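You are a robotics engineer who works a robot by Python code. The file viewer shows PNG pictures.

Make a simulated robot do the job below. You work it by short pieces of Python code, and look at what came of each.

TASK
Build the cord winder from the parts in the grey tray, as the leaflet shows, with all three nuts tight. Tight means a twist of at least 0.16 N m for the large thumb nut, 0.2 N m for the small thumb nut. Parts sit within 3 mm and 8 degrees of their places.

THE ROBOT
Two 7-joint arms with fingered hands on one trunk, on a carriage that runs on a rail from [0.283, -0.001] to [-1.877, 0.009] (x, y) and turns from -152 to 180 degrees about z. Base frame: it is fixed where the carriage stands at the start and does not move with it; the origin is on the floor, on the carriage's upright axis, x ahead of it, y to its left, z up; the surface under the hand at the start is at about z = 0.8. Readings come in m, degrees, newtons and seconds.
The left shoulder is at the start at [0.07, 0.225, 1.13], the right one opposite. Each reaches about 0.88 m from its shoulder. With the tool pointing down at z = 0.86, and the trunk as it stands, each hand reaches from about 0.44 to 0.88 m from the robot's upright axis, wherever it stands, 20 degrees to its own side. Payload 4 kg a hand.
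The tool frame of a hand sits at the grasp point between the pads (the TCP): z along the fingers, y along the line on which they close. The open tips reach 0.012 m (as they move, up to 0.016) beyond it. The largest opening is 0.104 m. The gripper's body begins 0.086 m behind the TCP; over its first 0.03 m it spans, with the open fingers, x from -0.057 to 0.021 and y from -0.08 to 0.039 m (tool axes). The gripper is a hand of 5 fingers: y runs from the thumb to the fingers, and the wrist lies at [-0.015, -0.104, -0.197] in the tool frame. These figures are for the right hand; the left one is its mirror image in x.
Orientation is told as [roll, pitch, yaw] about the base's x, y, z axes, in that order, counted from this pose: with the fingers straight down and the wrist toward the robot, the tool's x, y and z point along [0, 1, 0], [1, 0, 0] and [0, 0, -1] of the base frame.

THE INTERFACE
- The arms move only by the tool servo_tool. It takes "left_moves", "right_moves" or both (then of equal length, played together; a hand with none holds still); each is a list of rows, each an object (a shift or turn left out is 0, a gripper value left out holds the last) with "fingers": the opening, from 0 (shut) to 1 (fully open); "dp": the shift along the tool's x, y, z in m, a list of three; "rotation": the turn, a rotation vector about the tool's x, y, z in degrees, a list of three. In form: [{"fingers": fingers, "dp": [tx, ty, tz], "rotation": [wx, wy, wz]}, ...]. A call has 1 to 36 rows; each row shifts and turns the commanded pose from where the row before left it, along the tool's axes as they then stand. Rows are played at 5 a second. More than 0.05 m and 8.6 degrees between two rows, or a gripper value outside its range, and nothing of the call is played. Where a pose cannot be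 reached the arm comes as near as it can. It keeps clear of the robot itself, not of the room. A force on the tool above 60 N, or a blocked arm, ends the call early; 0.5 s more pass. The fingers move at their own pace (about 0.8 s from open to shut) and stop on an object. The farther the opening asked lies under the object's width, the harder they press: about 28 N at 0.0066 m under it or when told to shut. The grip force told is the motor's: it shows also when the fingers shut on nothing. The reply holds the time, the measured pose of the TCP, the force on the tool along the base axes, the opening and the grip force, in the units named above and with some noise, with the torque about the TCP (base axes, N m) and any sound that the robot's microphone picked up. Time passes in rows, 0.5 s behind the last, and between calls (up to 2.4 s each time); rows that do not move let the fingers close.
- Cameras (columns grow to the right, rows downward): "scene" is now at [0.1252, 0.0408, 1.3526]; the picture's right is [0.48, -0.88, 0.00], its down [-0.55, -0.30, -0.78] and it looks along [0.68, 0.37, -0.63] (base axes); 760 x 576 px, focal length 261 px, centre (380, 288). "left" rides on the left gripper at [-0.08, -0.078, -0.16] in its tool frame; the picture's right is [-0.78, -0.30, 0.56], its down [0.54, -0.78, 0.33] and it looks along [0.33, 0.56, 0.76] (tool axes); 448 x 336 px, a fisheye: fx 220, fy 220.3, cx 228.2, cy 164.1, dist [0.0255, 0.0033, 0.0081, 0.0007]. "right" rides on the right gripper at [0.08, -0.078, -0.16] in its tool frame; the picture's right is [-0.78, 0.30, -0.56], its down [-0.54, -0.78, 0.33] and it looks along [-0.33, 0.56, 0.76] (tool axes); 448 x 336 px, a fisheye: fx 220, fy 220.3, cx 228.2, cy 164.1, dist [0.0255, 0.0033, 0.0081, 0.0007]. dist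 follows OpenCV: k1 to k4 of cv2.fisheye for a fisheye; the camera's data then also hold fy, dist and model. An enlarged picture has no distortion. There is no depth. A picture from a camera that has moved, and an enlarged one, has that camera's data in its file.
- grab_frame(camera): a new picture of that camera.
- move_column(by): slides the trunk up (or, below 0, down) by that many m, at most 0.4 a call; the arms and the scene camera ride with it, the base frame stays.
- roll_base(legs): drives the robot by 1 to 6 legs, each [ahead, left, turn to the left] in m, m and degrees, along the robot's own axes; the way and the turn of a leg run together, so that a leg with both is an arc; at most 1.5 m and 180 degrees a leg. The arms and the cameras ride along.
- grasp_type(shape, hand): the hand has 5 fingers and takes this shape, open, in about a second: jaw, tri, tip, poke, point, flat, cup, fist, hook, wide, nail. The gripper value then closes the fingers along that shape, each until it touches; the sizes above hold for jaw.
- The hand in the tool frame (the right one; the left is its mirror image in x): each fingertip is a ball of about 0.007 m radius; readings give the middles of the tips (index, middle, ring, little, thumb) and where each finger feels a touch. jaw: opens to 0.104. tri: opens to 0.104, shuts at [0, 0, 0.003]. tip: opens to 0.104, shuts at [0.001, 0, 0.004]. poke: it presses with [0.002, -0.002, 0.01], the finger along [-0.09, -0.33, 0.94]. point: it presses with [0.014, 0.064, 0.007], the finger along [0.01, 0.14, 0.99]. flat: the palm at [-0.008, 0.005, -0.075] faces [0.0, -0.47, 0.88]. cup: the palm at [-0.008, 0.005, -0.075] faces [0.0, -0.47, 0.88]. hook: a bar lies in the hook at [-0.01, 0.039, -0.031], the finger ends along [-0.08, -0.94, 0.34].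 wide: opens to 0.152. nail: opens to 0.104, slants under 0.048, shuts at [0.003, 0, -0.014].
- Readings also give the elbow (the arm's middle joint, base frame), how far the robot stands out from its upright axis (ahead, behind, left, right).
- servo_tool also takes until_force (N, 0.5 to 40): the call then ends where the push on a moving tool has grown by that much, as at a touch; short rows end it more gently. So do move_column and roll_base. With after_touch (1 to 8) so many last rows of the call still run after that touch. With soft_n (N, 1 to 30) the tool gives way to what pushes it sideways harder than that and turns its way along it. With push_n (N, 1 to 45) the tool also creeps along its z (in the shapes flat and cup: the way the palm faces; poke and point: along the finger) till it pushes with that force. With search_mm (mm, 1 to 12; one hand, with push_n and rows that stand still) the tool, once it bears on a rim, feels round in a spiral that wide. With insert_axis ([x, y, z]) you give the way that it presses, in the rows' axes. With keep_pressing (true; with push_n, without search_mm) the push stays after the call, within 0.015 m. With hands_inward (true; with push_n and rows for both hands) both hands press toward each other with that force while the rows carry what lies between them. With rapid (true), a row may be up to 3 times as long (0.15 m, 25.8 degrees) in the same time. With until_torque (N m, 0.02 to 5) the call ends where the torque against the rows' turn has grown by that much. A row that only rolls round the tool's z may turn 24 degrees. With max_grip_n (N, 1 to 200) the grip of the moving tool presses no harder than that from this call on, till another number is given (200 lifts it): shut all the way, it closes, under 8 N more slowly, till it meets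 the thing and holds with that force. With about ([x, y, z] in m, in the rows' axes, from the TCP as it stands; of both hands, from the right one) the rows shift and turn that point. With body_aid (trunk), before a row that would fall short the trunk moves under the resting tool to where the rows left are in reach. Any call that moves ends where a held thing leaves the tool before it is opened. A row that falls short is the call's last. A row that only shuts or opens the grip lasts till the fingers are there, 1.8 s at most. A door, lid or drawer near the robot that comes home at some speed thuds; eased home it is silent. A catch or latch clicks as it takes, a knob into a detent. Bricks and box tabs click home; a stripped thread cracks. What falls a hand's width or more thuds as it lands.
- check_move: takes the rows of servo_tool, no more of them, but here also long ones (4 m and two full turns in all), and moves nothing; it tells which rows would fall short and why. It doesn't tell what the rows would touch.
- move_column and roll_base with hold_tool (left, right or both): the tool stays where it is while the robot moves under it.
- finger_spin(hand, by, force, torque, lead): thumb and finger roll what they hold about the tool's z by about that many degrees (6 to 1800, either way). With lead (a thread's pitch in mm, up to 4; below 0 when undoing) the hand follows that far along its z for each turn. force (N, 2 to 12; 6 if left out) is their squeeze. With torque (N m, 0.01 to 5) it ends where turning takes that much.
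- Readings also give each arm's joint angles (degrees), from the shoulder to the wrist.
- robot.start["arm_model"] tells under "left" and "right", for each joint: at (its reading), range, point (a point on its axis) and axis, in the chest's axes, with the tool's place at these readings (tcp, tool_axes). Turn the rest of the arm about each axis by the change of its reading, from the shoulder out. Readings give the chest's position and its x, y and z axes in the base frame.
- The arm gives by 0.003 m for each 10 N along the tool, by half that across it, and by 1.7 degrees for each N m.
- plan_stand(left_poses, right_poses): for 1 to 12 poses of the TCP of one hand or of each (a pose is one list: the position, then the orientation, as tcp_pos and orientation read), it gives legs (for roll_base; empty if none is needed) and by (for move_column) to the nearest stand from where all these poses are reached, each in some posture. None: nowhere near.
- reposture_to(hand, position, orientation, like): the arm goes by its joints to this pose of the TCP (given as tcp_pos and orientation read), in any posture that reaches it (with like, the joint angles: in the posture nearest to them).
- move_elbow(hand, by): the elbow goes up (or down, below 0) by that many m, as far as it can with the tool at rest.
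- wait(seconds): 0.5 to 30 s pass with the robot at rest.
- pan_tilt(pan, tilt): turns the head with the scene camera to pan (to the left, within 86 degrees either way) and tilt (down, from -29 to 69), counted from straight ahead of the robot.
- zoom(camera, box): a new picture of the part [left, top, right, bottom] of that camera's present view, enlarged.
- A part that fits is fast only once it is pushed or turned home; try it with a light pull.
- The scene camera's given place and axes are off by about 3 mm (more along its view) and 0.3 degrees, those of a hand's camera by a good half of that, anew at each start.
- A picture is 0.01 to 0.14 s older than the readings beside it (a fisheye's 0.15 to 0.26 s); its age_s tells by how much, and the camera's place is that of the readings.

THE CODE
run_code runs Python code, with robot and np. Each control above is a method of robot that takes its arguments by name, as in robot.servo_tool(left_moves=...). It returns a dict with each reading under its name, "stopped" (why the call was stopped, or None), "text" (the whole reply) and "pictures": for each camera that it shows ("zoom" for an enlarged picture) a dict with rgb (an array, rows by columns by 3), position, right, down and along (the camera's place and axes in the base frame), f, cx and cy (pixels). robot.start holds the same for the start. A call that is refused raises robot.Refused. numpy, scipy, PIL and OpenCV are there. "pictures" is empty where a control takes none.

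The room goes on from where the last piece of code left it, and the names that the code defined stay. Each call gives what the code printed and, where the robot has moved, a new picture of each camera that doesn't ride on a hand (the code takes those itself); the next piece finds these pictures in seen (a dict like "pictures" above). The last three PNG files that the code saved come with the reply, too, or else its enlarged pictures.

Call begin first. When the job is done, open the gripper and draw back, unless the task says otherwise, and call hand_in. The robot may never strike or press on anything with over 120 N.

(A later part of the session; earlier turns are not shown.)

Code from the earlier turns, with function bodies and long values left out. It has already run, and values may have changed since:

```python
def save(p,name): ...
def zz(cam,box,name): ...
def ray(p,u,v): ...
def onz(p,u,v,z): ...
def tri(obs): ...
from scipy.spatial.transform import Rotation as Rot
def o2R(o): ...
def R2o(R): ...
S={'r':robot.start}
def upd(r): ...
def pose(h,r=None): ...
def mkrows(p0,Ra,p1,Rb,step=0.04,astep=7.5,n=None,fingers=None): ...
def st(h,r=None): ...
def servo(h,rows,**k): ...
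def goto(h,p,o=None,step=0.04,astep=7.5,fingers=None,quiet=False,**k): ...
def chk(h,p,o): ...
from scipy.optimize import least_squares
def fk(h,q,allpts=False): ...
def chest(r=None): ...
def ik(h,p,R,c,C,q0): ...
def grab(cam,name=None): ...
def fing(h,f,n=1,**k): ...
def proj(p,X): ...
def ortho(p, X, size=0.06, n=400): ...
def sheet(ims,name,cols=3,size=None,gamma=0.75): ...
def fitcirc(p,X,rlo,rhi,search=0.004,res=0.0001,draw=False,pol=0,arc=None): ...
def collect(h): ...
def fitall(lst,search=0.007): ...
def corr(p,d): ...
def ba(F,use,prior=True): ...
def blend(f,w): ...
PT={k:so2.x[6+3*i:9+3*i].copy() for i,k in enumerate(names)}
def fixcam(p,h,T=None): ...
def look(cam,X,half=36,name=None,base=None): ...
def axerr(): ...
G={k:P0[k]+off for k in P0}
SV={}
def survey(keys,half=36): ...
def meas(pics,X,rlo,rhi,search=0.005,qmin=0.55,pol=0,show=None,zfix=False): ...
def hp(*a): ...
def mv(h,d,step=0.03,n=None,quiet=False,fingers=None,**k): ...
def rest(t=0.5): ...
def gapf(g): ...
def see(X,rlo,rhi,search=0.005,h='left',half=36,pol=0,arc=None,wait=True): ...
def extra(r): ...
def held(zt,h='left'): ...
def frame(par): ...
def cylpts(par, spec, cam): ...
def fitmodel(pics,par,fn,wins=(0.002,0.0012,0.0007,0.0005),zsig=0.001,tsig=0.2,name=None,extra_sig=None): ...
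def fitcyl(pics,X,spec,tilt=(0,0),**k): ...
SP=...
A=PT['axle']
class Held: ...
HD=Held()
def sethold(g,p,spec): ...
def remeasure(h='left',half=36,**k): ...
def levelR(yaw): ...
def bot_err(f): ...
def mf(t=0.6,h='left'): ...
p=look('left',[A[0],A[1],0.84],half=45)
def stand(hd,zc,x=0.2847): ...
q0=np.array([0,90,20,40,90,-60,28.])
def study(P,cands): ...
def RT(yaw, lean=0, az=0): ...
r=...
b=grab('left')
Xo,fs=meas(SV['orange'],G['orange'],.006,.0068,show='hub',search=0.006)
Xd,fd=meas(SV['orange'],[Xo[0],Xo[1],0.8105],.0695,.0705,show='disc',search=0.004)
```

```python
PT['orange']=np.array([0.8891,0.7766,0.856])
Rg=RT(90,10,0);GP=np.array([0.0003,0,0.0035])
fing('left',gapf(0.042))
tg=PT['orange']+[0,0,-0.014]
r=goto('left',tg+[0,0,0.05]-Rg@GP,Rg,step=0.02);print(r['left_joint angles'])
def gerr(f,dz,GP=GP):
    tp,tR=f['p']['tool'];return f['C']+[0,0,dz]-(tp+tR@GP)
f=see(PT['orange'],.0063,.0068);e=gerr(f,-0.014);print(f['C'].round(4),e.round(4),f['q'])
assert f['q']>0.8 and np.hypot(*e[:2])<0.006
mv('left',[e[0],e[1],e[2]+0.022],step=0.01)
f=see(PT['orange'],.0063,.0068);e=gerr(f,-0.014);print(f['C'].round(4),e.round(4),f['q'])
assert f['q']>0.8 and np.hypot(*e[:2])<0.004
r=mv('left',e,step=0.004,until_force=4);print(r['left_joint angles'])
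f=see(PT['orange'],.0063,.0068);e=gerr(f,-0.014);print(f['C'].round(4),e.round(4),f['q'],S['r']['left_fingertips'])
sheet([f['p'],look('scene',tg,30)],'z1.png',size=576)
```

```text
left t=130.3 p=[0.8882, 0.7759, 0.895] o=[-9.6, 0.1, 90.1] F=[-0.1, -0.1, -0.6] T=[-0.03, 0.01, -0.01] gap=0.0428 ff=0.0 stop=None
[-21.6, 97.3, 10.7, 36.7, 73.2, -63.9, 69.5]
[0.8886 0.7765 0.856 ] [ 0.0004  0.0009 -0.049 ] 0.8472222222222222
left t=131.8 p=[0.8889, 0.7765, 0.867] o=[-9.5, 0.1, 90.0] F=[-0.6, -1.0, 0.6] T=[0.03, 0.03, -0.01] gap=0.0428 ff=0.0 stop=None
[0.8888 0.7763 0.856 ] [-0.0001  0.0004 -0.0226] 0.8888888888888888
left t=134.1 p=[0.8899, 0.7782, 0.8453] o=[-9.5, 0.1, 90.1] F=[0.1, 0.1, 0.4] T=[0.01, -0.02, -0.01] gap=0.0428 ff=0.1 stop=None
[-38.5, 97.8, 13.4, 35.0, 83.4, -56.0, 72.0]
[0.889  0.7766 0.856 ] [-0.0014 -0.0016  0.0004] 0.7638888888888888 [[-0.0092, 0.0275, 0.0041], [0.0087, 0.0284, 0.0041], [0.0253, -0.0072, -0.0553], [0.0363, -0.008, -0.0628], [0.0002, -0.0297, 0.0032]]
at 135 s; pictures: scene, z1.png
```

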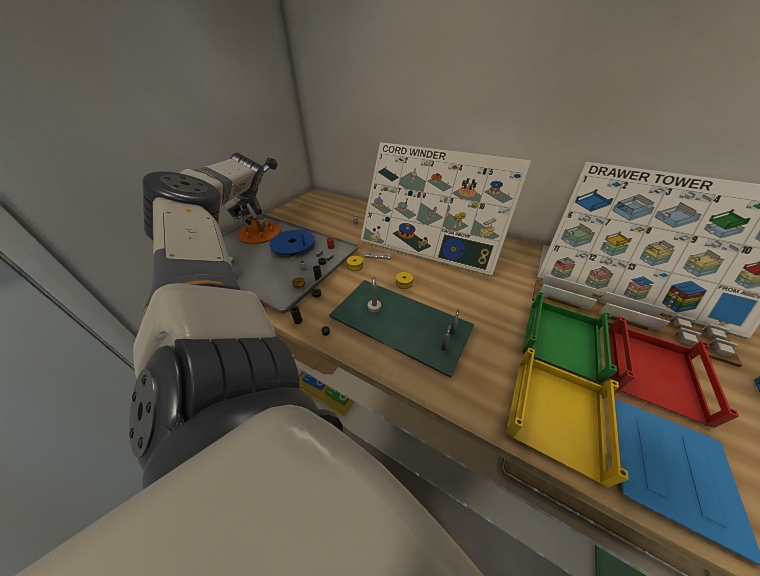

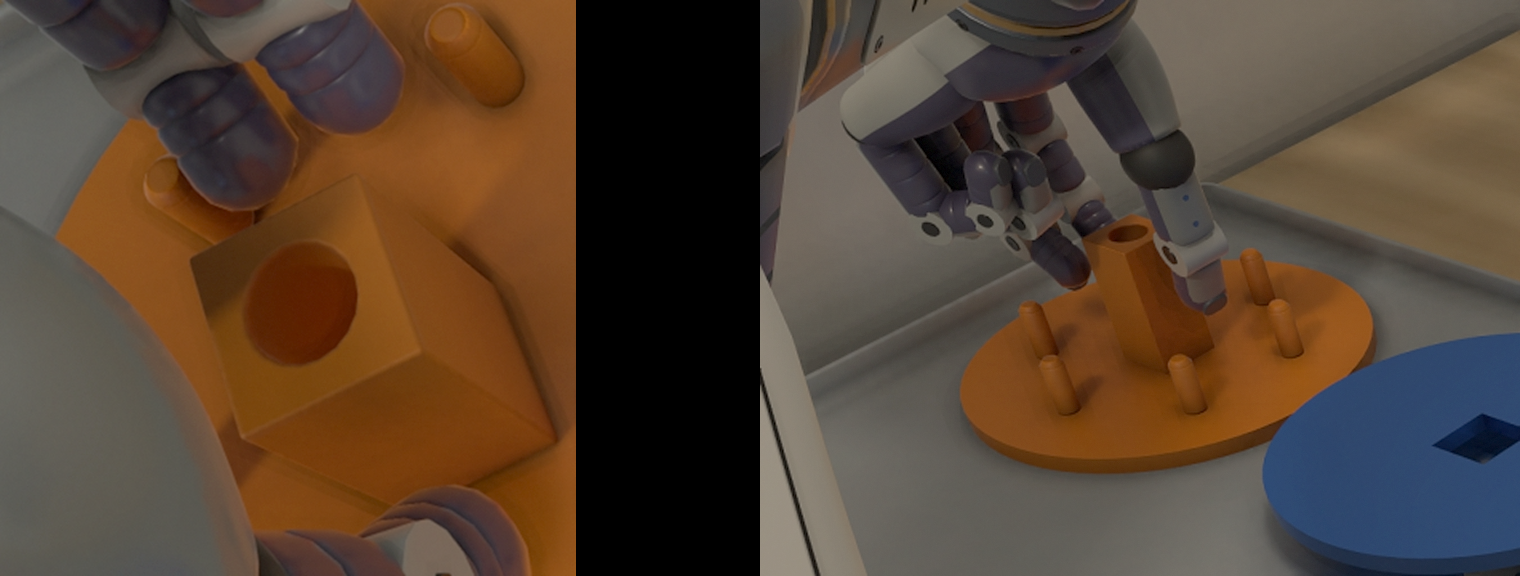

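```python
def center(X,rlo,rhi,dz,GP=GP,tol=0.0006,n=3,qmin=0.5,search=0.003,usez=True):
    for i in range(n):
        f=see(X,rlo,rhi,search=search);e=gerr(f,dz,GP);print('  err',(e*1000).round(1),'q',round(f['q'],2))
        assert f['q']>qmin
        if np.hypot(*e[:2])<tol: break
        mv('left',[e[0],e[1],0],quiet=True)
    return f
f=center(PT['orange'],.0063,.0068,-0.014)
r=fing('left',0,max_grip_n=15);print(st('left'),r['left_fingertips'],r.get('left_touch'))
f1=see(PT['orange'],.0063,.0068);print(f1['C'].round(4),f1['rel'].round(4),f1['q'])
r=mv('left',[0,0,0.02],step=0.005);print(r.get('left_touch'),mf())
p=look('left',held(0.02),half=95)
sheet([p,look('scene',tg,30)],'z1.png',size=576)
```

```text
err [-1.4 -1.5  0.5] q 0.78
  err [-0.4  0.8 -0.5] q 0.78
  err [ 0.3 -0.4  0.1] q 0.82
left t=139.0 p=[0.8887, 0.7764, 0.8451] o=[-9.5, 0.1, 90.0] F=[0.0, -1.2, 0.1] T=[0.02, 0.0, -0.02] gap=0.0178 ff=15.1 stop=None [[-0.0078, 0.014, 0.004], [0.0098, 0.0143, 0.0036], [0.0248, -0.0061, -0.0572], [0.0353, -0.0082, -0.0642], [-0.0013, -0.0187, 0.0025]] [[-0.0075, 0.0089, 0.0046], [0.0089, 0.0081, 0.004], None, None, [-0.0004, -0.0127, 0.0034]]
[0.8894 0.7742 0.856 ] [-0.0023 -0.0017 -0.0103] 0.8194444444444444
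left t=140.8 p=[0.8882, 0.7758, 0.8652] o=[-9.6, 0.1, 90.0] F=[-1.2, 0.6, -0.9] T=[-0.02, 0.01, -0.02] gap=0.0165 ff=15.0 stop=None
[[-0.0071, 0.0087, 0.004], [0.0092, 0.0091, 0.0038], None, None, [0.0, -0.0128, 0.0025]] [-0.46  0.02 -1.26]
at 141 s; pictures: scene, z1.png
```

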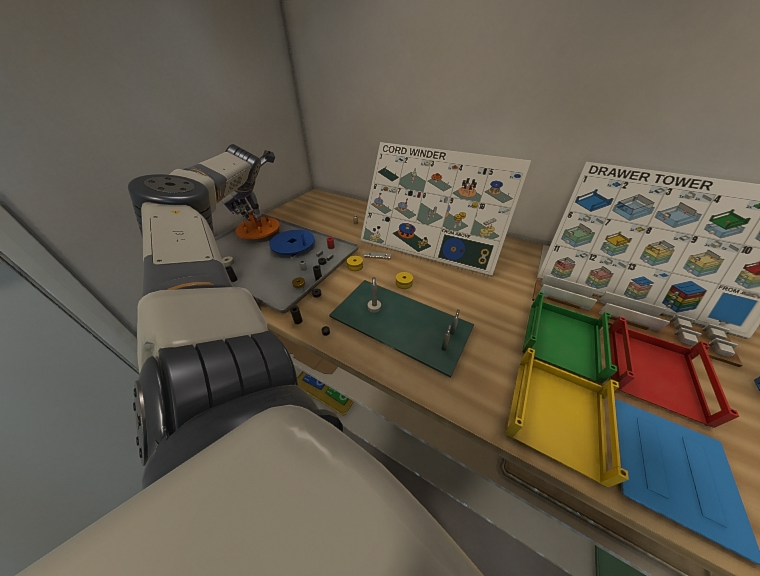

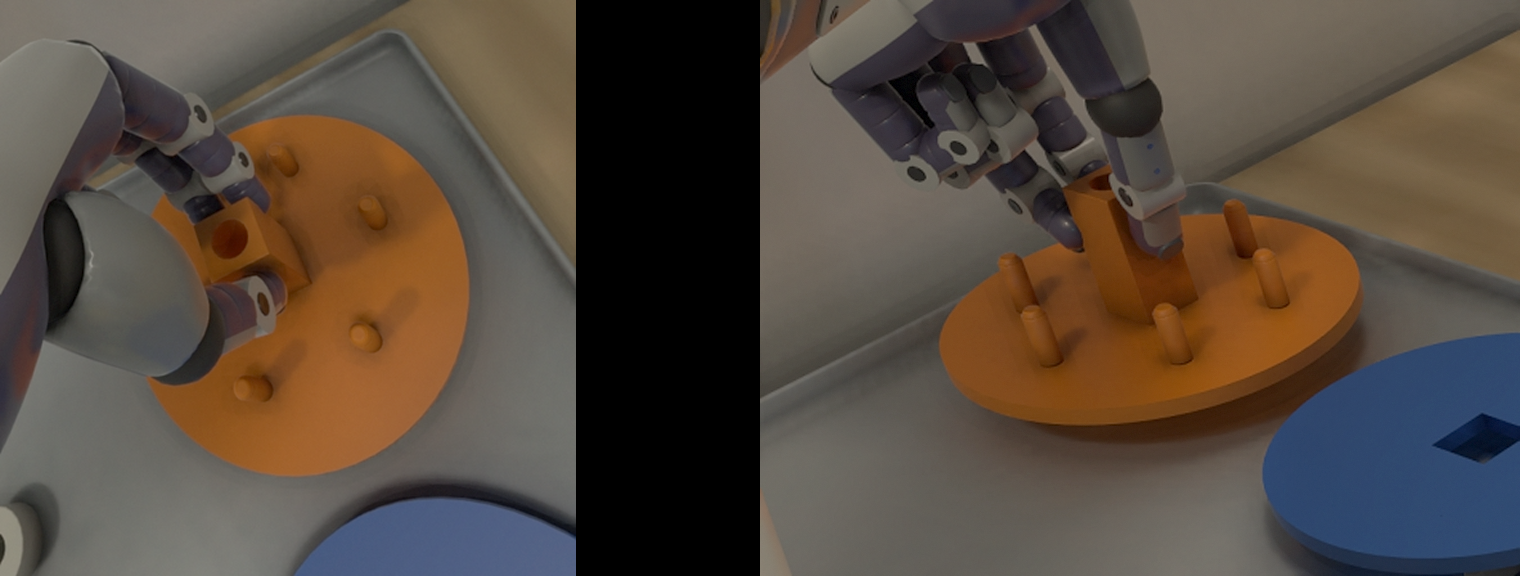

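```python
def frame6(par): return frame(par)@Rot.from_rotvec([0,0,par[5]]).as_matrix()
def sqpts(a,z,m=10):
    P=[];T=[];t=np.linspace(-.85,.85,m)*a
    for k in range(4):
        c,s_=np.cos(k*np.pi/2),np.sin(k*np.pi/2);n=np.array([c,s_,0]);u=np.array([-s_,c,0])
        P.append(n*a+t[:,None]*u+[0,0,z]);T.append(np.tile(u,(m,1)))
    return np.vstack(P),np.vstack(T)
def cpts(r,z,m,c=(0,0)):
    th=np.linspace(0,2*np.pi,m,endpoint=False)
    return np.c_[c[0]+r*np.cos(th),c[1]+r*np.sin(th),np.full(m,z)],np.c_[-np.sin(th),np.cos(th),0*th]
HUBH=[0.046]
def orangepts(par,cam):
    L=[sqpts(.011,0),cpts(.0066,0,28),cpts(.070,-HUBH[0],120)];R=frame6(par)
    return np.vstack([l[0] for l in L])@R.T+par[:3],np.vstack([l[1] for l in L])@R.T
for hh in (.044,.045,.046,.047,.048):
    HUBH[0]=hh;g=fitmodel(SV['orange'],np.r_[PT['orange'],0,0,0],orangepts,zsig=0.003);print(hh,g['par'][:3].round(4),np.degrees(g['par'][3:]).round(2),round(g['q'],2))
HUBH[0]=0.046
mv('left',[-0.01,-0.015,0.045],step=0.01)
goto('left',[0.82,0.62,0.975],Rg,step=0.02)
r=upd(robot.roll_base(legs=[[0,0,20]],hold_tool='left'));print(st('left'),r['robot x, y, heading'],r['left_joint angles'],r['left_elbow'])
upd(robot.pan_tilt(pan=28,tilt=45))
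rest();p=look('left',held(0.02),half=95);tp,tR=p['tool']
g=fitmodel([p],np.r_[tp+tR@f1['rel'],0,0,0],orangepts,wins=(.006,.004,.002,.001,.0007),zsig=0.002)
sethold(g,p,(0,0,0.052));print(np.degrees(g['par'][5]))
sheet(g['ims'],'z1.png',size=700)
```

```text
0.044 [0.8889 0.777  0.8545] [-1.06  0.05 -0.37] 0.74
0.045 [0.8889 0.7768 0.855 ] [-0.66 -0.01 -0.44] 0.77
0.046 [0.8889 0.7765 0.8554] [-0.25 -0.04 -0.45] 0.81
0.047 [0.889  0.7761 0.8559] [ 0.24 -0.02 -0.6 ] 0.78
0.048 [0.889  0.7759 0.8564] [ 0.59 -0.11 -0.33] 0.78
left t=142.9 p=[0.8771, 0.7615, 0.9098] o=[-9.5, 0.1, 90.0] F=[0.2, -0.7, -0.2] T=[0.01, -0.01, 0.02] gap=0.0165 ff=15.6 stop=None
left t=145.2 p=[0.8205, 0.6206, 0.9769] o=[-10.5, -0.1, 90.1] F=[-0.5, 0.7, -1.7] T=[-0.02, 0.01, 0.01] gap=0.0164 ff=14.8 stop=None
left t=148.8 p=[0.8214, 0.6199, 0.9763] o=[-10.5, -0.1, 90.0] F=[1.0, 0.2, -0.6] T=[0.03, 0.03, -0.01] gap=0.0163 ff=14.6 stop=None [0.2825, 0.0007, -0.4] [-31.4, 115.1, 28.5, 82.7, 73.6, -83.0, 102.1] [0.4499, 0.5268, 1.1746]
held top [ -3.    -1.52 -10.27] bot [ 5.38 -2.4  41.04] tilt(world) [-0.9 -1.2] q 0.82
0.6283787907219688
at 151 s; pictures: scene, z1.png
```

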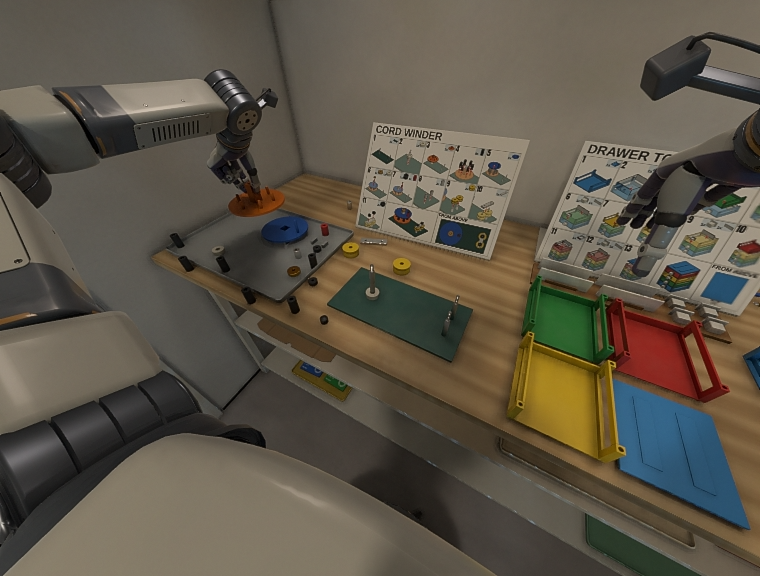

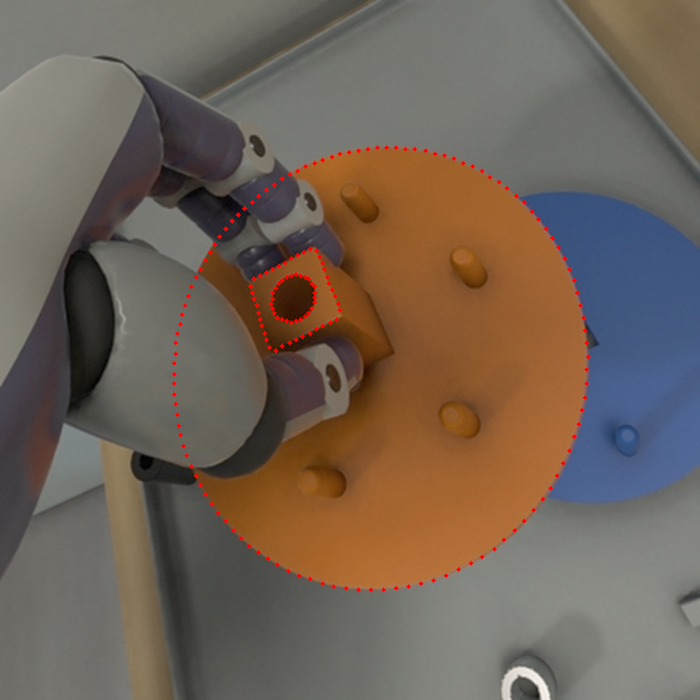

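```python
BY=-1.9
HD.R=tR.T@frame6(g['par'])
def toolR_for(yaw): return Rot.from_euler('z',yaw,degrees=True).as_matrix()@HD.R.T
Rt=toolR_for(BY);print(R2o(Rt))
tgt=A+[0,0,0.03]-Rt@HD.bot
print(chk('left',tgt,R2o(Rt))['text'])
LM={'yel1':(.022,.023),'yel2':(.022,.023),'post1':(.0018,.0022),'post2':(.0018,.0022),'axle':(.0027,.0031),'brass':(.004,.0045)}
def localize(keys,qmin=0.8,verbose=True,h='left'):
    rest();b=grab(h);obs=[]
    for k in keys:
        u,v=proj(b,PT[k])[0]
        if not(20<u<428 and 20<v<316): continue
        p=look(h,PT[k],base=b);f=fitcirc(p,PT[k],*LM[k],search=0.003,draw=True)
        if verbose: print('   ',k,((f['C']-PT[k])*1000).round(1)[:2],round(f['q'],2))
        if f['q']>=qmin: obs.append((k,f))
    tp,tR=p['tool']
    def res(x):
        dR=Rot.from_rotvec(x[3:]).as_matrix();o=[]
        for k,f in obs:
            c,d=ray(f['p'],*f['uv']);c=tp+x[:3]+dR@(c-tp);d=dR@d;v=PT[k]-c;o+=list((v-d*(v@d))/0.0003)
        return np.r_[o,x[:3]/0.0008,x[3:]/np.radians(0.12)]
    so=least_squares(res,np.zeros(6),x_scale=1e-3)
    if verbose: print('   shift',(so.x[:3]*1000).round(2),np.degrees(so.x[3:]).round(2),len(obs))
    return tp+so.x[:3],Rot.from_rotvec(so.x[3:]).as_matrix()@tR,obs
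r=goto('left',tgt,Rt,step=0.02);print(r['left_joint angles'],r['left_elbow'])
tp,tR,obs=localize(['yel1','yel2','post1','post2','brass'])
print(A-(tp+tR@HD.bot))
b=grab('left')
sheet([b,look('scene',A,50)],'z1.png',size=576)
```

```text
[-9.27023276 -0.97381599 87.4742339 ]
every row is in reach
left fingertips at the last pose, as now bent (base frame): [[0.782, 0.263, 0.973], [0.765, 0.264, 0.97], [0.737, 0.245, 1.036], [0.724, 0.244, 1.038], [0.773, 0.231, 0.972]]
left t=154.8 p=[0.7728, 0.2482, 0.9739] o=[-9.4, -0.8, 87.3] F=[1.1, -0.3, -1.4] T=[-0.03, -0.02, 0.02] gap=0.0163 ff=15.4 stop=None
[-41.1, 145.6, 50.9, 114.5, 98.0, -99.3, 153.4] [0.5536, 0.4012, 1.2621]
    yel1 [ 0.8 -1. ] 0.97
    yel2 [ 0.8 -0.3] 0.99
    brass [1.  0.7] 0.92
   shift [-0.81  0.27 -0.14] [-0.04 -0.06  0.12] 3
[-0.00045206  0.00116073 -0.02775492]
at 155 s; pictures: scene, z1.png
```

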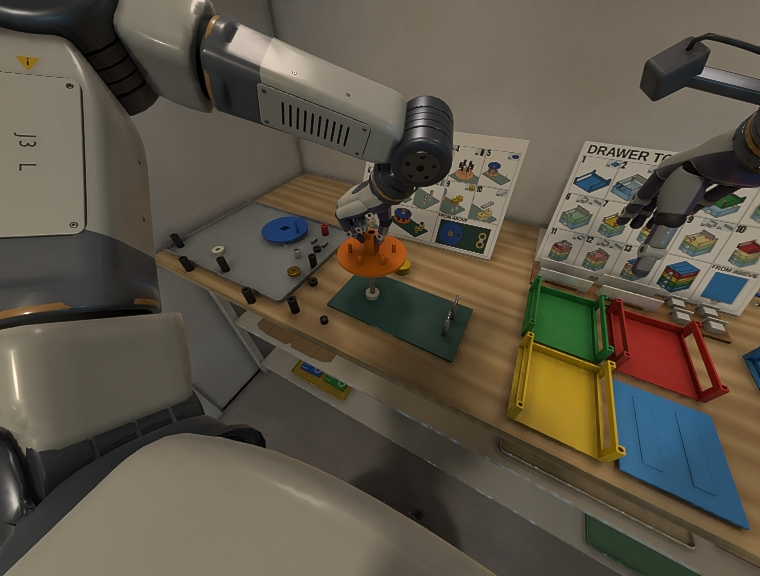

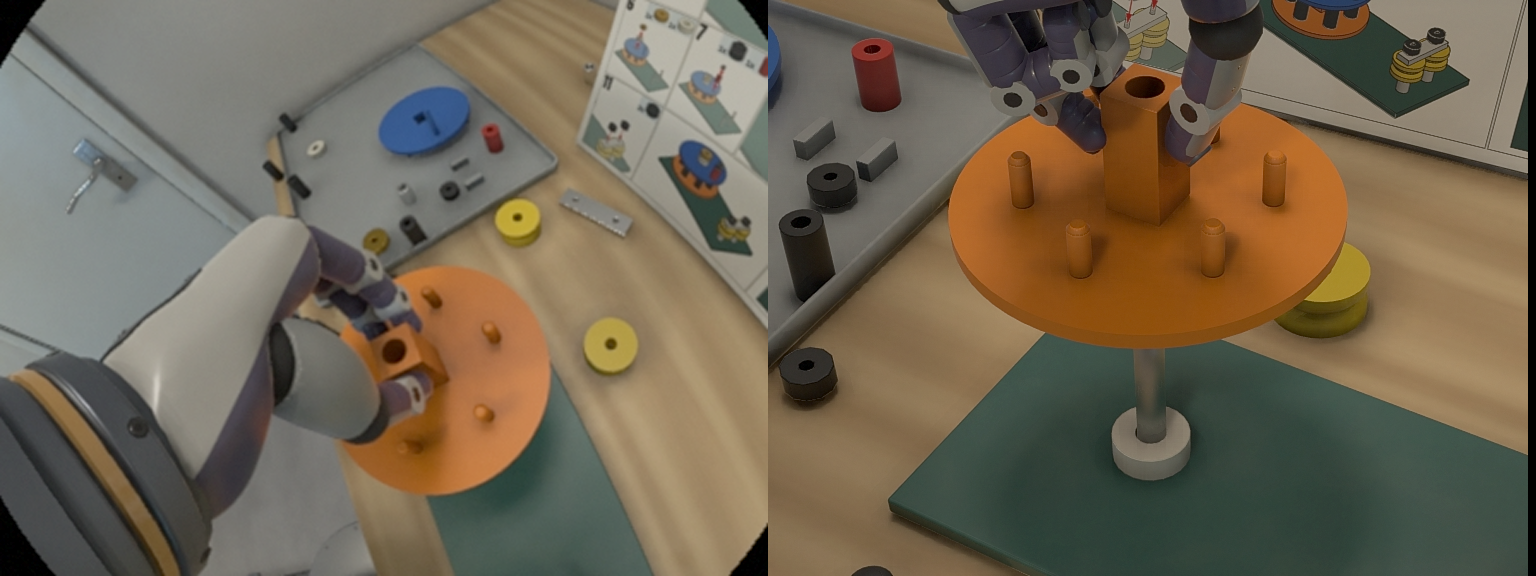

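```python
def remeasure6(fn,spec,half=95,look_dz=0.02,**k):
    p=look('left',held(look_dz),half=half);tp,tR=p['tool'];R=tR@HD.R;ax=R[:,2]
    par=np.r_[tp+tR@HD.top,-ax[1],ax[0],np.arctan2(R[1,0],R[0,0])]
    g=fitmodel([p],par,fn,**k);sethold(g,p,spec);HD.R=tR.T@frame6(g['par']);print('   yaw',np.degrees(g['par'][5]).round(1));return g
def align(T,keys,tol=0.0005,n=3):
    for i in range(n):
        tp,tR,obs=localize(keys,verbose=False);e=T-(tp+tR@HD.bot);print('  align err',(e*1000).round(1),len(obs))
        if np.hypot(*e[:2])<tol: break
        mv('left',[e[0],e[1],0],quiet=True)
    return e
g=remeasure6(orangepts,(0,0,.052))
e=A-(tp+tR@HD.bot)
mv('left',[e[0],e[1],e[2]+0.005],step=0.008)
e=align(A,['yel1','yel2','brass'])
r=mv('left',[0,0,-0.016],step=0.002,until_force=3.5);print(mf(),r['left_joint angles'])
if not r['stopped']:
    e=align(A,['yel1','yel2','brass'])
    r=mv('left',[0,0,-0.02],step=0.002,until_force=4);print(mf())
g=remeasure6(orangepts,(0,0,.052))
sheet(g['ims']+[look('scene',A,50)],'z1.png',size=576)
```

```text
held top [ -3.16  -1.54 -10.28] bot [ 5.22 -2.48 41.03] tilt(world) [-0.3 -0.2] q 0.84
   yaw -2.2
left t=156.3 p=[0.7708, 0.2501, 0.9527] o=[-9.4, -0.7, 87.3] F=[0.4, 0.3, -1.1] T=[0.0, -0.01, 0.01] gap=0.0163 ff=14.9 stop=None
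  align err [ 0.2 -0.5 -7.5] 2
  align err [ 0.1 -0.5 -7.6] 2
left t=159.9 p=[0.7715, 0.2507, 0.9364] o=[-9.4, -0.7, 87.3] F=[0.1, 1.0, -1.2] T=[0.04, -0.01, -0.03] gap=0.0157 ff=15.4 stop=None
[ 0.06  0.16 -1.34] [-44.8, 145.5, 49.0, 116.7, 94.7, -96.2, 157.2]
  align err [ 0.4 -1.  10. ] 3
  align err [-0.1 -0.1  8.9] 2
left t=164.8 p=[0.7714, 0.2482, 0.9162] o=[-9.4, -0.7, 87.3] F=[-0.2, 0.3, 0.1] T=[0.01, 0.01, 0.0] gap=0.0158 ff=15.1 stop=None
[ 0.12  0.15 -1.35]
held top [ -3.48  -1.16 -10.39] bot [ 4.91 -2.52 40.91] tilt(world) [-0.8 -0.1] q 0.86
   yaw -2.3
at 165 s; pictures: scene, z1.png
```

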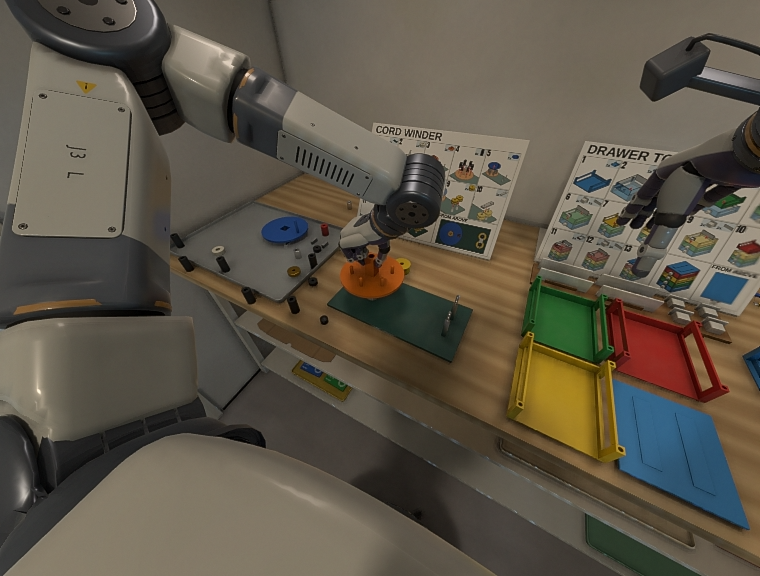

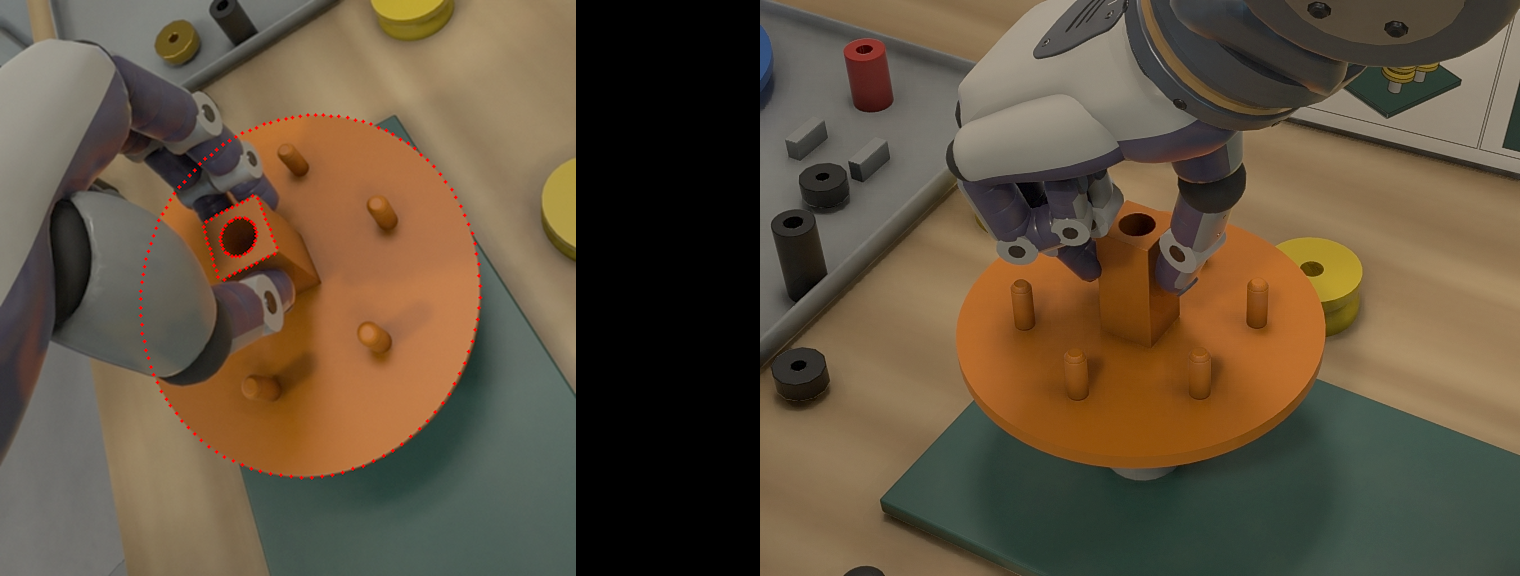

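```python
def descend(dist,lim=4,step=0.003,chunk=0.02,k=0.00025,f0=None):
    # guarded descent that eases side loads between chunks
    z0=pose('left')[0][2];left=dist
    while left>1e-4:
        d=min(chunk,left);r=mv('left',[0,0,-d],step=step,until_force=lim,quiet=True);F=mf();left-=d
        print('  z',S['r']['left_tcp_pos'],'F',F,'stop' if r['stopped'] else '',S['r']['left_joint angles'])
        if r['stopped']: return True,F
        if np.hypot(*F[:2])>1.2: mv('left',[F[0]*k,F[1]*k,0],quiet=True)
    return False,F
descend(0.06,chunk=0.015,step=0.002)
g=remeasure6(orangepts,(0,0,.052));print(g['C'])
sheet(g['ims']+[look('scene',A,50)],'z1.png',size=576)
```

```text
z [0.7717, 0.2497, 0.9009] F [-0.3  -0.19 -1.25]  [-48.8, 146.1, 47.5, 117.6, 91.5, -93.7, 160.7]
  z [0.773, 0.2499, 0.8878] F [-0.89  0.29 -1.14]  [-50.2, 146.6, 46.7, 117.9, 90.3, -92.5, 162.0]
  z [0.7711, 0.2488, 0.8723] F [-0.19 -0.31 -0.99]  [-52.1, 146.9, 46.2, 118.0, 88.8, -91.6, 163.5]
  z [0.7716, 0.2496, 0.8637] F [0.   0.13 1.06] stop [-53.9, 146.7, 46.4, 118.2, 87.3, -91.5, 164.5]
held top [ -3.54  -1.35 -10.49] bot [ 4.89 -2.48 40.81] tilt(world) [-0.6 -0.1] q 0.79
   yaw -2.3
[0.77356088 0.24857762 0.8749456 ]
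at 176 s; pictures: scene, z1.png
```

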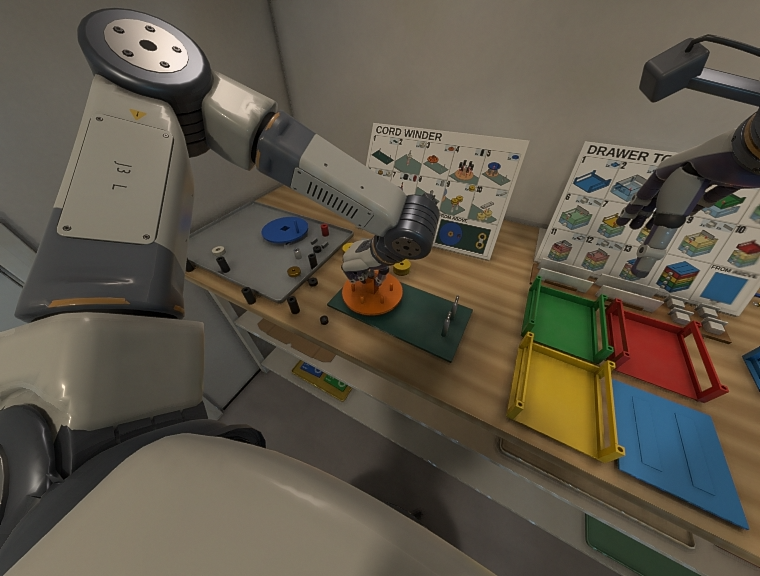

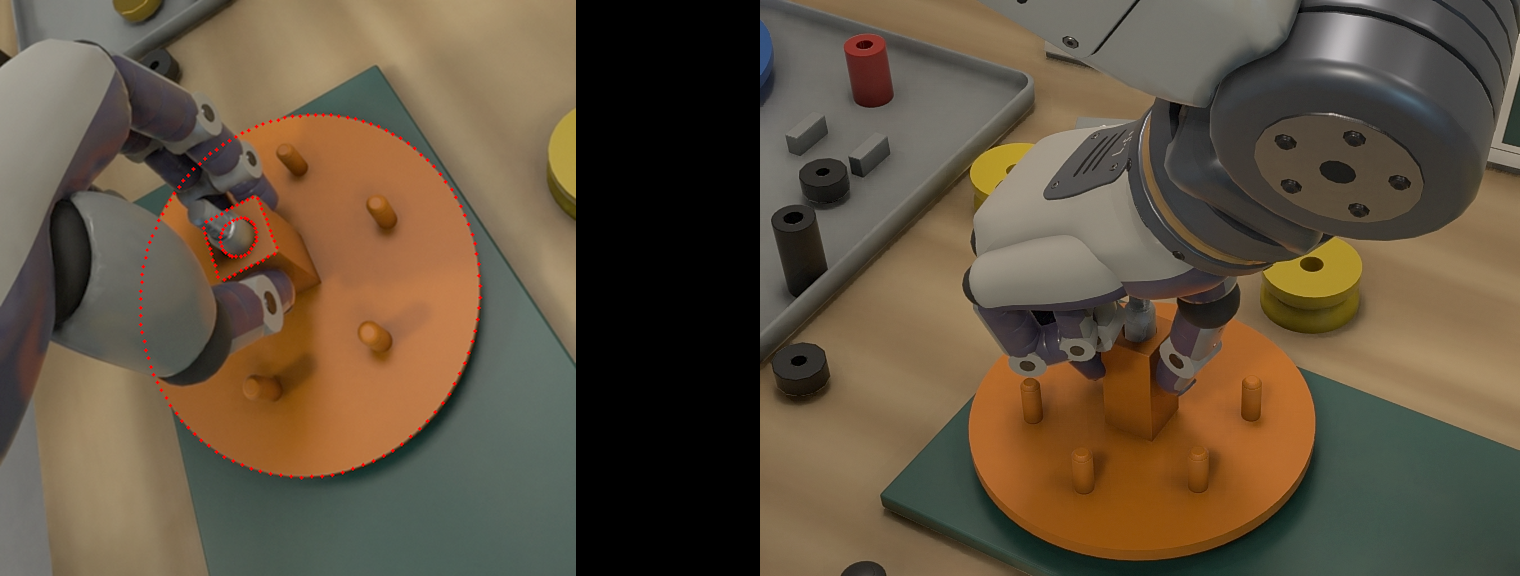

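```python
fing('left',gapf(0.04))
mv('left',[0,0,0.085],step=0.012)
views=[];CAL2=[]
def snap(X,half):
    rest();return look('left',X,half=half)
Xc=np.array([A[0],A[1],0.85])
for p_,o_ in [([0.78,0.33,0.96],[0,0,45]),([0.80,0.33,0.95],[0,0,0]),([0.78,0.24,0.96],[0,0,-30]),([0.76,0.32,0.95],[0,0,0])]:
    r=goto('left',p_,o_);print(r['left_joint angles'])
    tp,tR,obs=localize(['yel1','yel2','post1','post2','axle','brass']);CAL2+=obs
    views.append(look('left',Xc,half=70))
gs=fitmodel(views,np.r_[A[0],A[1],0.874,0,0,np.radians(-2)],orangepts,zsig=0.003);print(gs['par'][:3],np.degrees(gs['par'][3:]),gs['q'])
sheet(gs['ims'],'z1.png',cols=2,size=500)
sheet([ortho(v,[A[0],A[1],0.846],0.12,400) for v in views],'z2.png',cols=4)
```

```text
left t=179.5 p=[0.77, 0.2492, 0.9498] o=[-9.5, -0.7, 87.3] F=[-0.1, 0.6, 0.9] T=[-0.01, 0.05, 0.04] gap=0.0399 ff=0.1 stop=None
left t=181.2 p=[0.7796, 0.3284, 0.9583] o=[0.2, -0.1, 44.9] F=[-0.7, 0.9, 0.7] T=[0.01, 0.0, -0.04] gap=0.0399 ff=0.1 stop=None
[-36.5, 122.8, 45.3, 121.1, 77.2, -86.0, 100.6]
    yel1 [-0.5 -1.3] 1.0
    yel2 [-0.6 -0.9] 1.0
    axle [-0.2 -0.7] 1.0
    brass [-0.6 -2.1] 0.46
   shift [0.16 0.67 0.5 ] [ 0.04 -0.04  0.05] 3
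left t=183.4 p=[0.8012, 0.3328, 0.9515] o=[0.0, 0.4, -0.1] F=[0.9, 0.2, -0.4] T=[0.02, 0.0, -0.01] gap=0.0399 ff=0.0 stop=None
[-35.2, 109.5, 44.0, 117.2, 81.5, -61.8, 46.8]
    yel1 [0.7 0. ] 0.58
    yel2 [ 0.4 -0.4] 0.99
    axle [ 0.  -0.3] 1.0
    brass [0.5 2.1] 0.88
   shift [-0.    0.23 -1.56] [-0.14 -0.02  0.13] 3
left t=185.4 p=[0.7809, 0.2384, 0.9574] o=[0.3, 0.2, -30.1] F=[0.3, -0.6, 0.2] T=[0.01, 0.0, 0.02] gap=0.0399 ff=0.0 stop=None
[-39.6, 115.0, 49.7, 119.5, 96.9, -52.1, 21.5]
    yel1 [ 0.3 -0.7] 0.65
    yel2 [-0.2 -0.5] 0.72
    post1 [-0.1  0.2] 1.0
    post2 [0.1 0.2] 1.0
    axle [-0.1 -0.7] 0.9
   shift [-0.22  0.39  0.71] [-0.03  0.01 -0.02] 3
left t=187.3 p=[0.7597, 0.3219, 0.9517] o=[-0.7, 0.0, 0.0] F=[-0.1, -0.8, 0.5] T=[0.01, 0.0, -0.05] gap=0.0399 ff=0.1 stop=None
[-30.8, 103.3, 44.3, 126.0, 79.7, -67.5, 50.0]
    yel1 [-2.1 -2.9] 0.38
    yel2 [0.1 0.2] 1.0
    axle [0.4 0.3] 1.0
    brass [1.1 2.3] 0.62
   shift [-0.27 -0.24  0.  ] [ 0.   -0.03  0.01] 2
[0.77315292 0.24794754 0.87470826] [ 0.02242741  0.16732633 -1.9091123 ] 0.4654255319148936
at 188 s; pictures: scene, z1.png, z2.png
```

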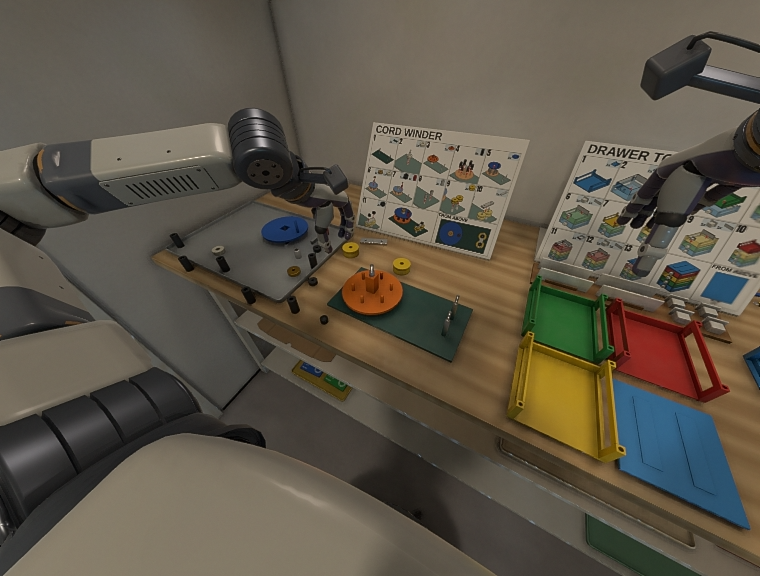

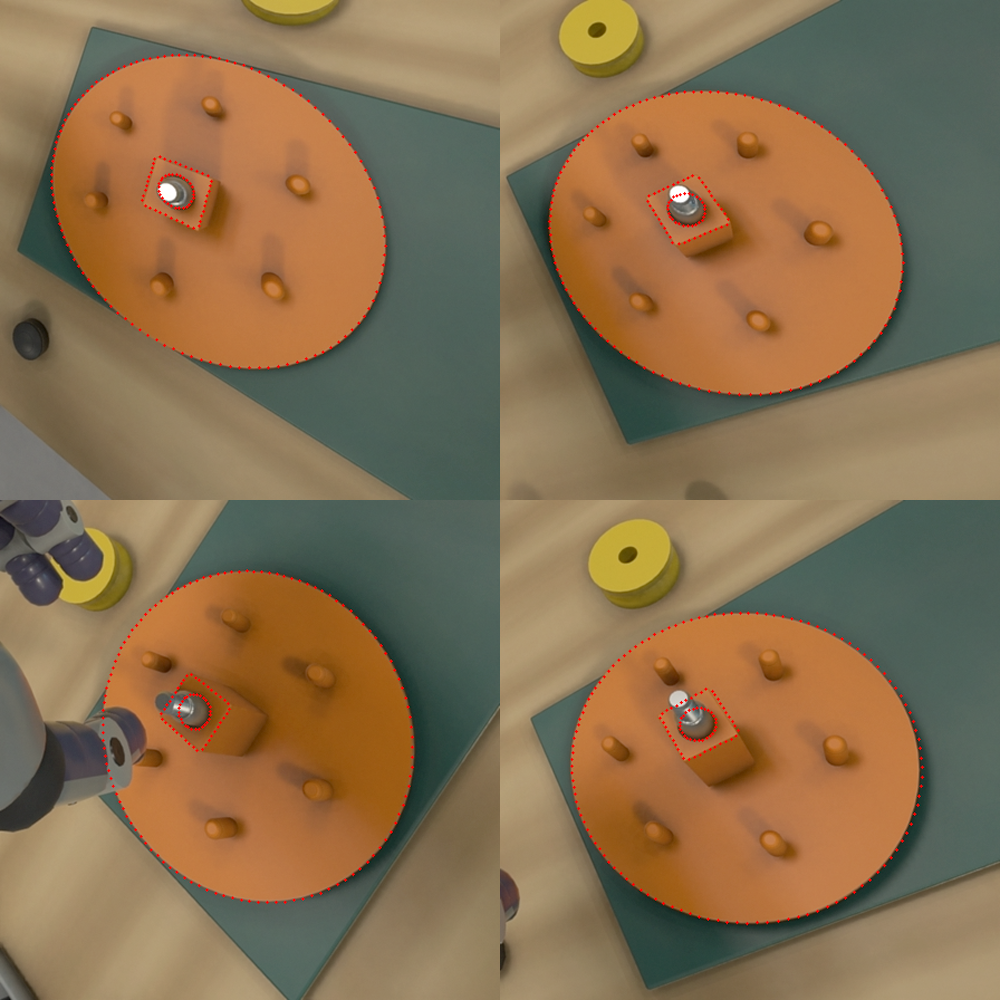

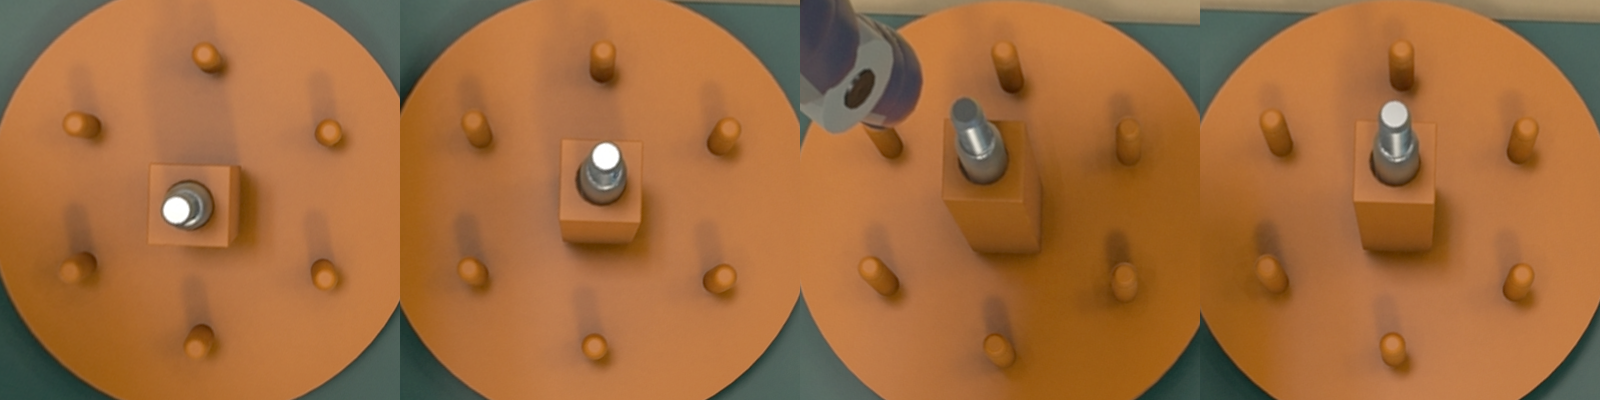

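```python
ims=[]
for k in range(6):
    a=np.radians(BY+60*k);X=np.array([A[0]+.0435*np.cos(a),A[1]+.0435*np.sin(a),0.848])
    Xp,fs=meas(views,X,.0018,.0028,search=0.002,show=f'peg{k}',qmin=0.6);ims+=[f['im'] for f in fs]
    d=Xp-A;print('    R',np.hypot(*d[:2]).round(4),np.degrees(np.arctan2(d[1],d[0])).round(1))
sheet(ims,'z1.png',cols=8,size=160)
```

```text
peg0 [0.8166 0.2466 0.8488] r [2.18 2.2  2.23 2.2 ] q [0.9  0.89 0.72 0.74] err [0.6 0.3 0.3 0.7]
    R 0.0435 -1.4
peg1 [0.7958 0.2852 0.8491] r [2.27 2.3  2.22] q [0.94 0.9  0.4  0.74] err [0.6 0.1 0.5]
    R 0.0439 58.8
peg2 [0.7522 0.2862 0.8496] r [2.61 2.15 2.14 2.03] q [0.76 0.79 0.85 0.67] err [0.5 0.3 0.5 0.6]
    R 0.0438 118.4
peg3 [0.7294 0.2493 0.8491] r [2.29 2.15 2.02] q [0.78 0.88 0.5  0.79] err [0.5 0.1 0.6]
    R 0.0437 177.9
peg4 [0.7501 0.2107 0.8483] r [2.3  2.23 2.82 2.22] q [0.79 0.82 0.68 0.81] err [0.4 0.2 0.6 0.8]
    R 0.0435 -121.9
peg5 [0.7936 0.2093 0.8485] r [2.17 2.3  2.88 2.29] q [0.83 0.88 0.67 0.68] err [0.4 0.2 0.6 0.7]
    R 0.0436 -61.9
at 188 s; pictures: z1.png
```

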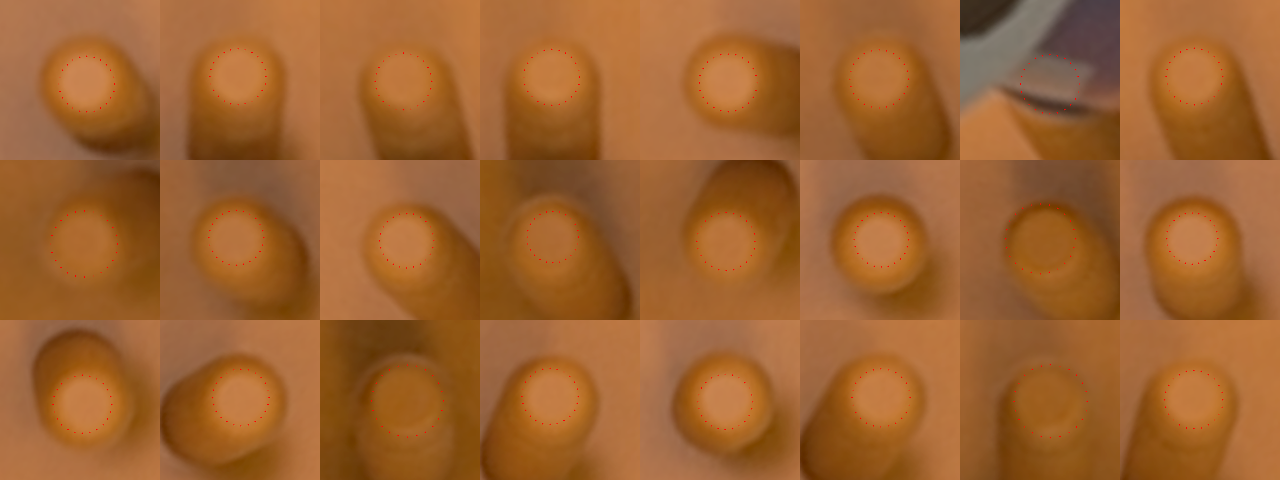

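```python
DY=[-1.7];AC=np.array([0.7731,0.2479])
def peg(k): a=np.radians(DY[0]+60*k);return np.array([AC[0]+.0437*np.cos(a),AC[1]+.0437*np.sin(a),0.8488])
for k in range(6): PT[f'peg{k}']=peg(k);LM[f'peg{k}']=(.002,.0024)
def travel(p,R,zs=0.96,step=0.035):
    p=np.array(p,float);p0,R0_=pose('left')
    if p0[2]<zs-0.003: mv('left',[0,0,zs-p0[2]],step=0.02,quiet=True)
    z=max(zs,p[2]);r=goto('left',[p[0],p[1],z],R,step=step,quiet=True)
    assert not r['stopped'],r['stopped']
    if p[2]<z-1e-4: r=goto('left',p,R,step=0.02,quiet=True)
    assert not r['stopped'],r['stopped']
    print(' travel',r['left_tcp_pos'],r['left_orientation'],r['left_joint angles'],'elbow',r['left_elbow'])
def approach(key,spec,depth,R,gap,GP=np.array([0.0002,0.0005,0.0035]),zs=0.96,qmin=0.55,rr=None):
    X=PT[key];ro=spec[0];rr=rr or (ro-.0003,ro+.0003)
    fing('left',gapf(gap))
    travel(X+[0,0,0.045]-R@GP,R,zs)
    f=see(X,*rr,search=0.005);e=gerr(f,-depth,GP);print(' seen',f['C'].round(4),(e*1000).round(1),round(f['q'],2))
    sheet([f['p'],f['im']],'z1.png',size=448)
    assert f['q']>qmin and np.hypot(*e[:2])<0.0065,'not where expected'
    X=PT[key]=f['C']
    mv('left',[e[0],e[1],e[2]+depth+0.014],step=0.012,quiet=True)
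    f=see(X,*rr,search=0.004);e=gerr(f,-depth,GP);print(' seen',(e*1000).round(1),round(f['q'],2))
    sheet([f['p'],f['im']],'z1.png',size=448)
    assert f['q']>qmin-.1 and np.hypot(*e[:2])<0.004,'not where expected'
    r=mv('left',e,step=0.004,until_force=3.5,quiet=True)
    if r['stopped']: print(' touch',st('left'))
    f=center(X,*rr,-depth,GP=GP,qmin=qmin-.15)
    sheet([f['p'],f['im']],'z1.png',size=448)
    return f
def grip(f,spec,n=10,lift=0.03,half=40):
    r=fing('left',0,max_grip_n=n);print(' grip',r['left_finger_gap'],r['left_finger_force'],r.get('left_touch'))
    r=mv('left',[0,0,lift],step=0.008,quiet=True);rest();print(' lifted',r['left_finger_gap'],r['left_finger_force'],r.get('left_touch'))
    tR=f['p']['tool'][1];HD.top=f['rel'].copy();HD.ax=tR.T@np.array([0,0,1.]);HD.spec=spec;HD.bot=HD.top-HD.ax*spec[2]
    g=remeasure(half=half,wins=(.004,.003,.002,.0012,.0007,.0005))
    p0,R=pose('left');sheet(g['ims']+[look('scene',p0,25)],'z1.png',size=500)
    return g
for k in 'BDE': PT['tube'+k][2]=0.8418
for k in 'CF': PT['tube'+k][2]=0.8447
f=approach('tubeE',SP['tube'],0.008,RT(20),0.036)
g=grip(f,SP['tube'])
```

```text
travel [0.6557, 0.3836, 0.8908] [0.3, 0.3, 20.1] [-28.2, 72.5, 45.8, 143.4, 61.1, -93.5, 56.4] elbow [0.3274, 0.5527, 0.9683]
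 seen [0.6558 0.3846 0.8418] [ -0.6   1.  -53.6] 0.9
 seen [ -0.5  -1.1 -21.1] 0.94
  err [-0.4  0.4 -1.1] q 0.9
 grip 0.0117 10.0 [[-0.0057, 0.0056, 0.004], [0.0056, 0.0081, 0.0046], None, None, [-0.0008, -0.01, 0.0026]]
 lifted 0.0117 10.5 [[-0.0051, 0.0053, 0.0046], [0.0055, 0.0084, 0.0041], None, None, [-0.001, -0.0096, 0.0026]]
held top [ 0.38 -0.66 -3.38] bot [ 0.89 -0.58 36.62] tilt(world) [0.9 0.5] q 0.84
at 199 s; pictures: scene, z1.png
```

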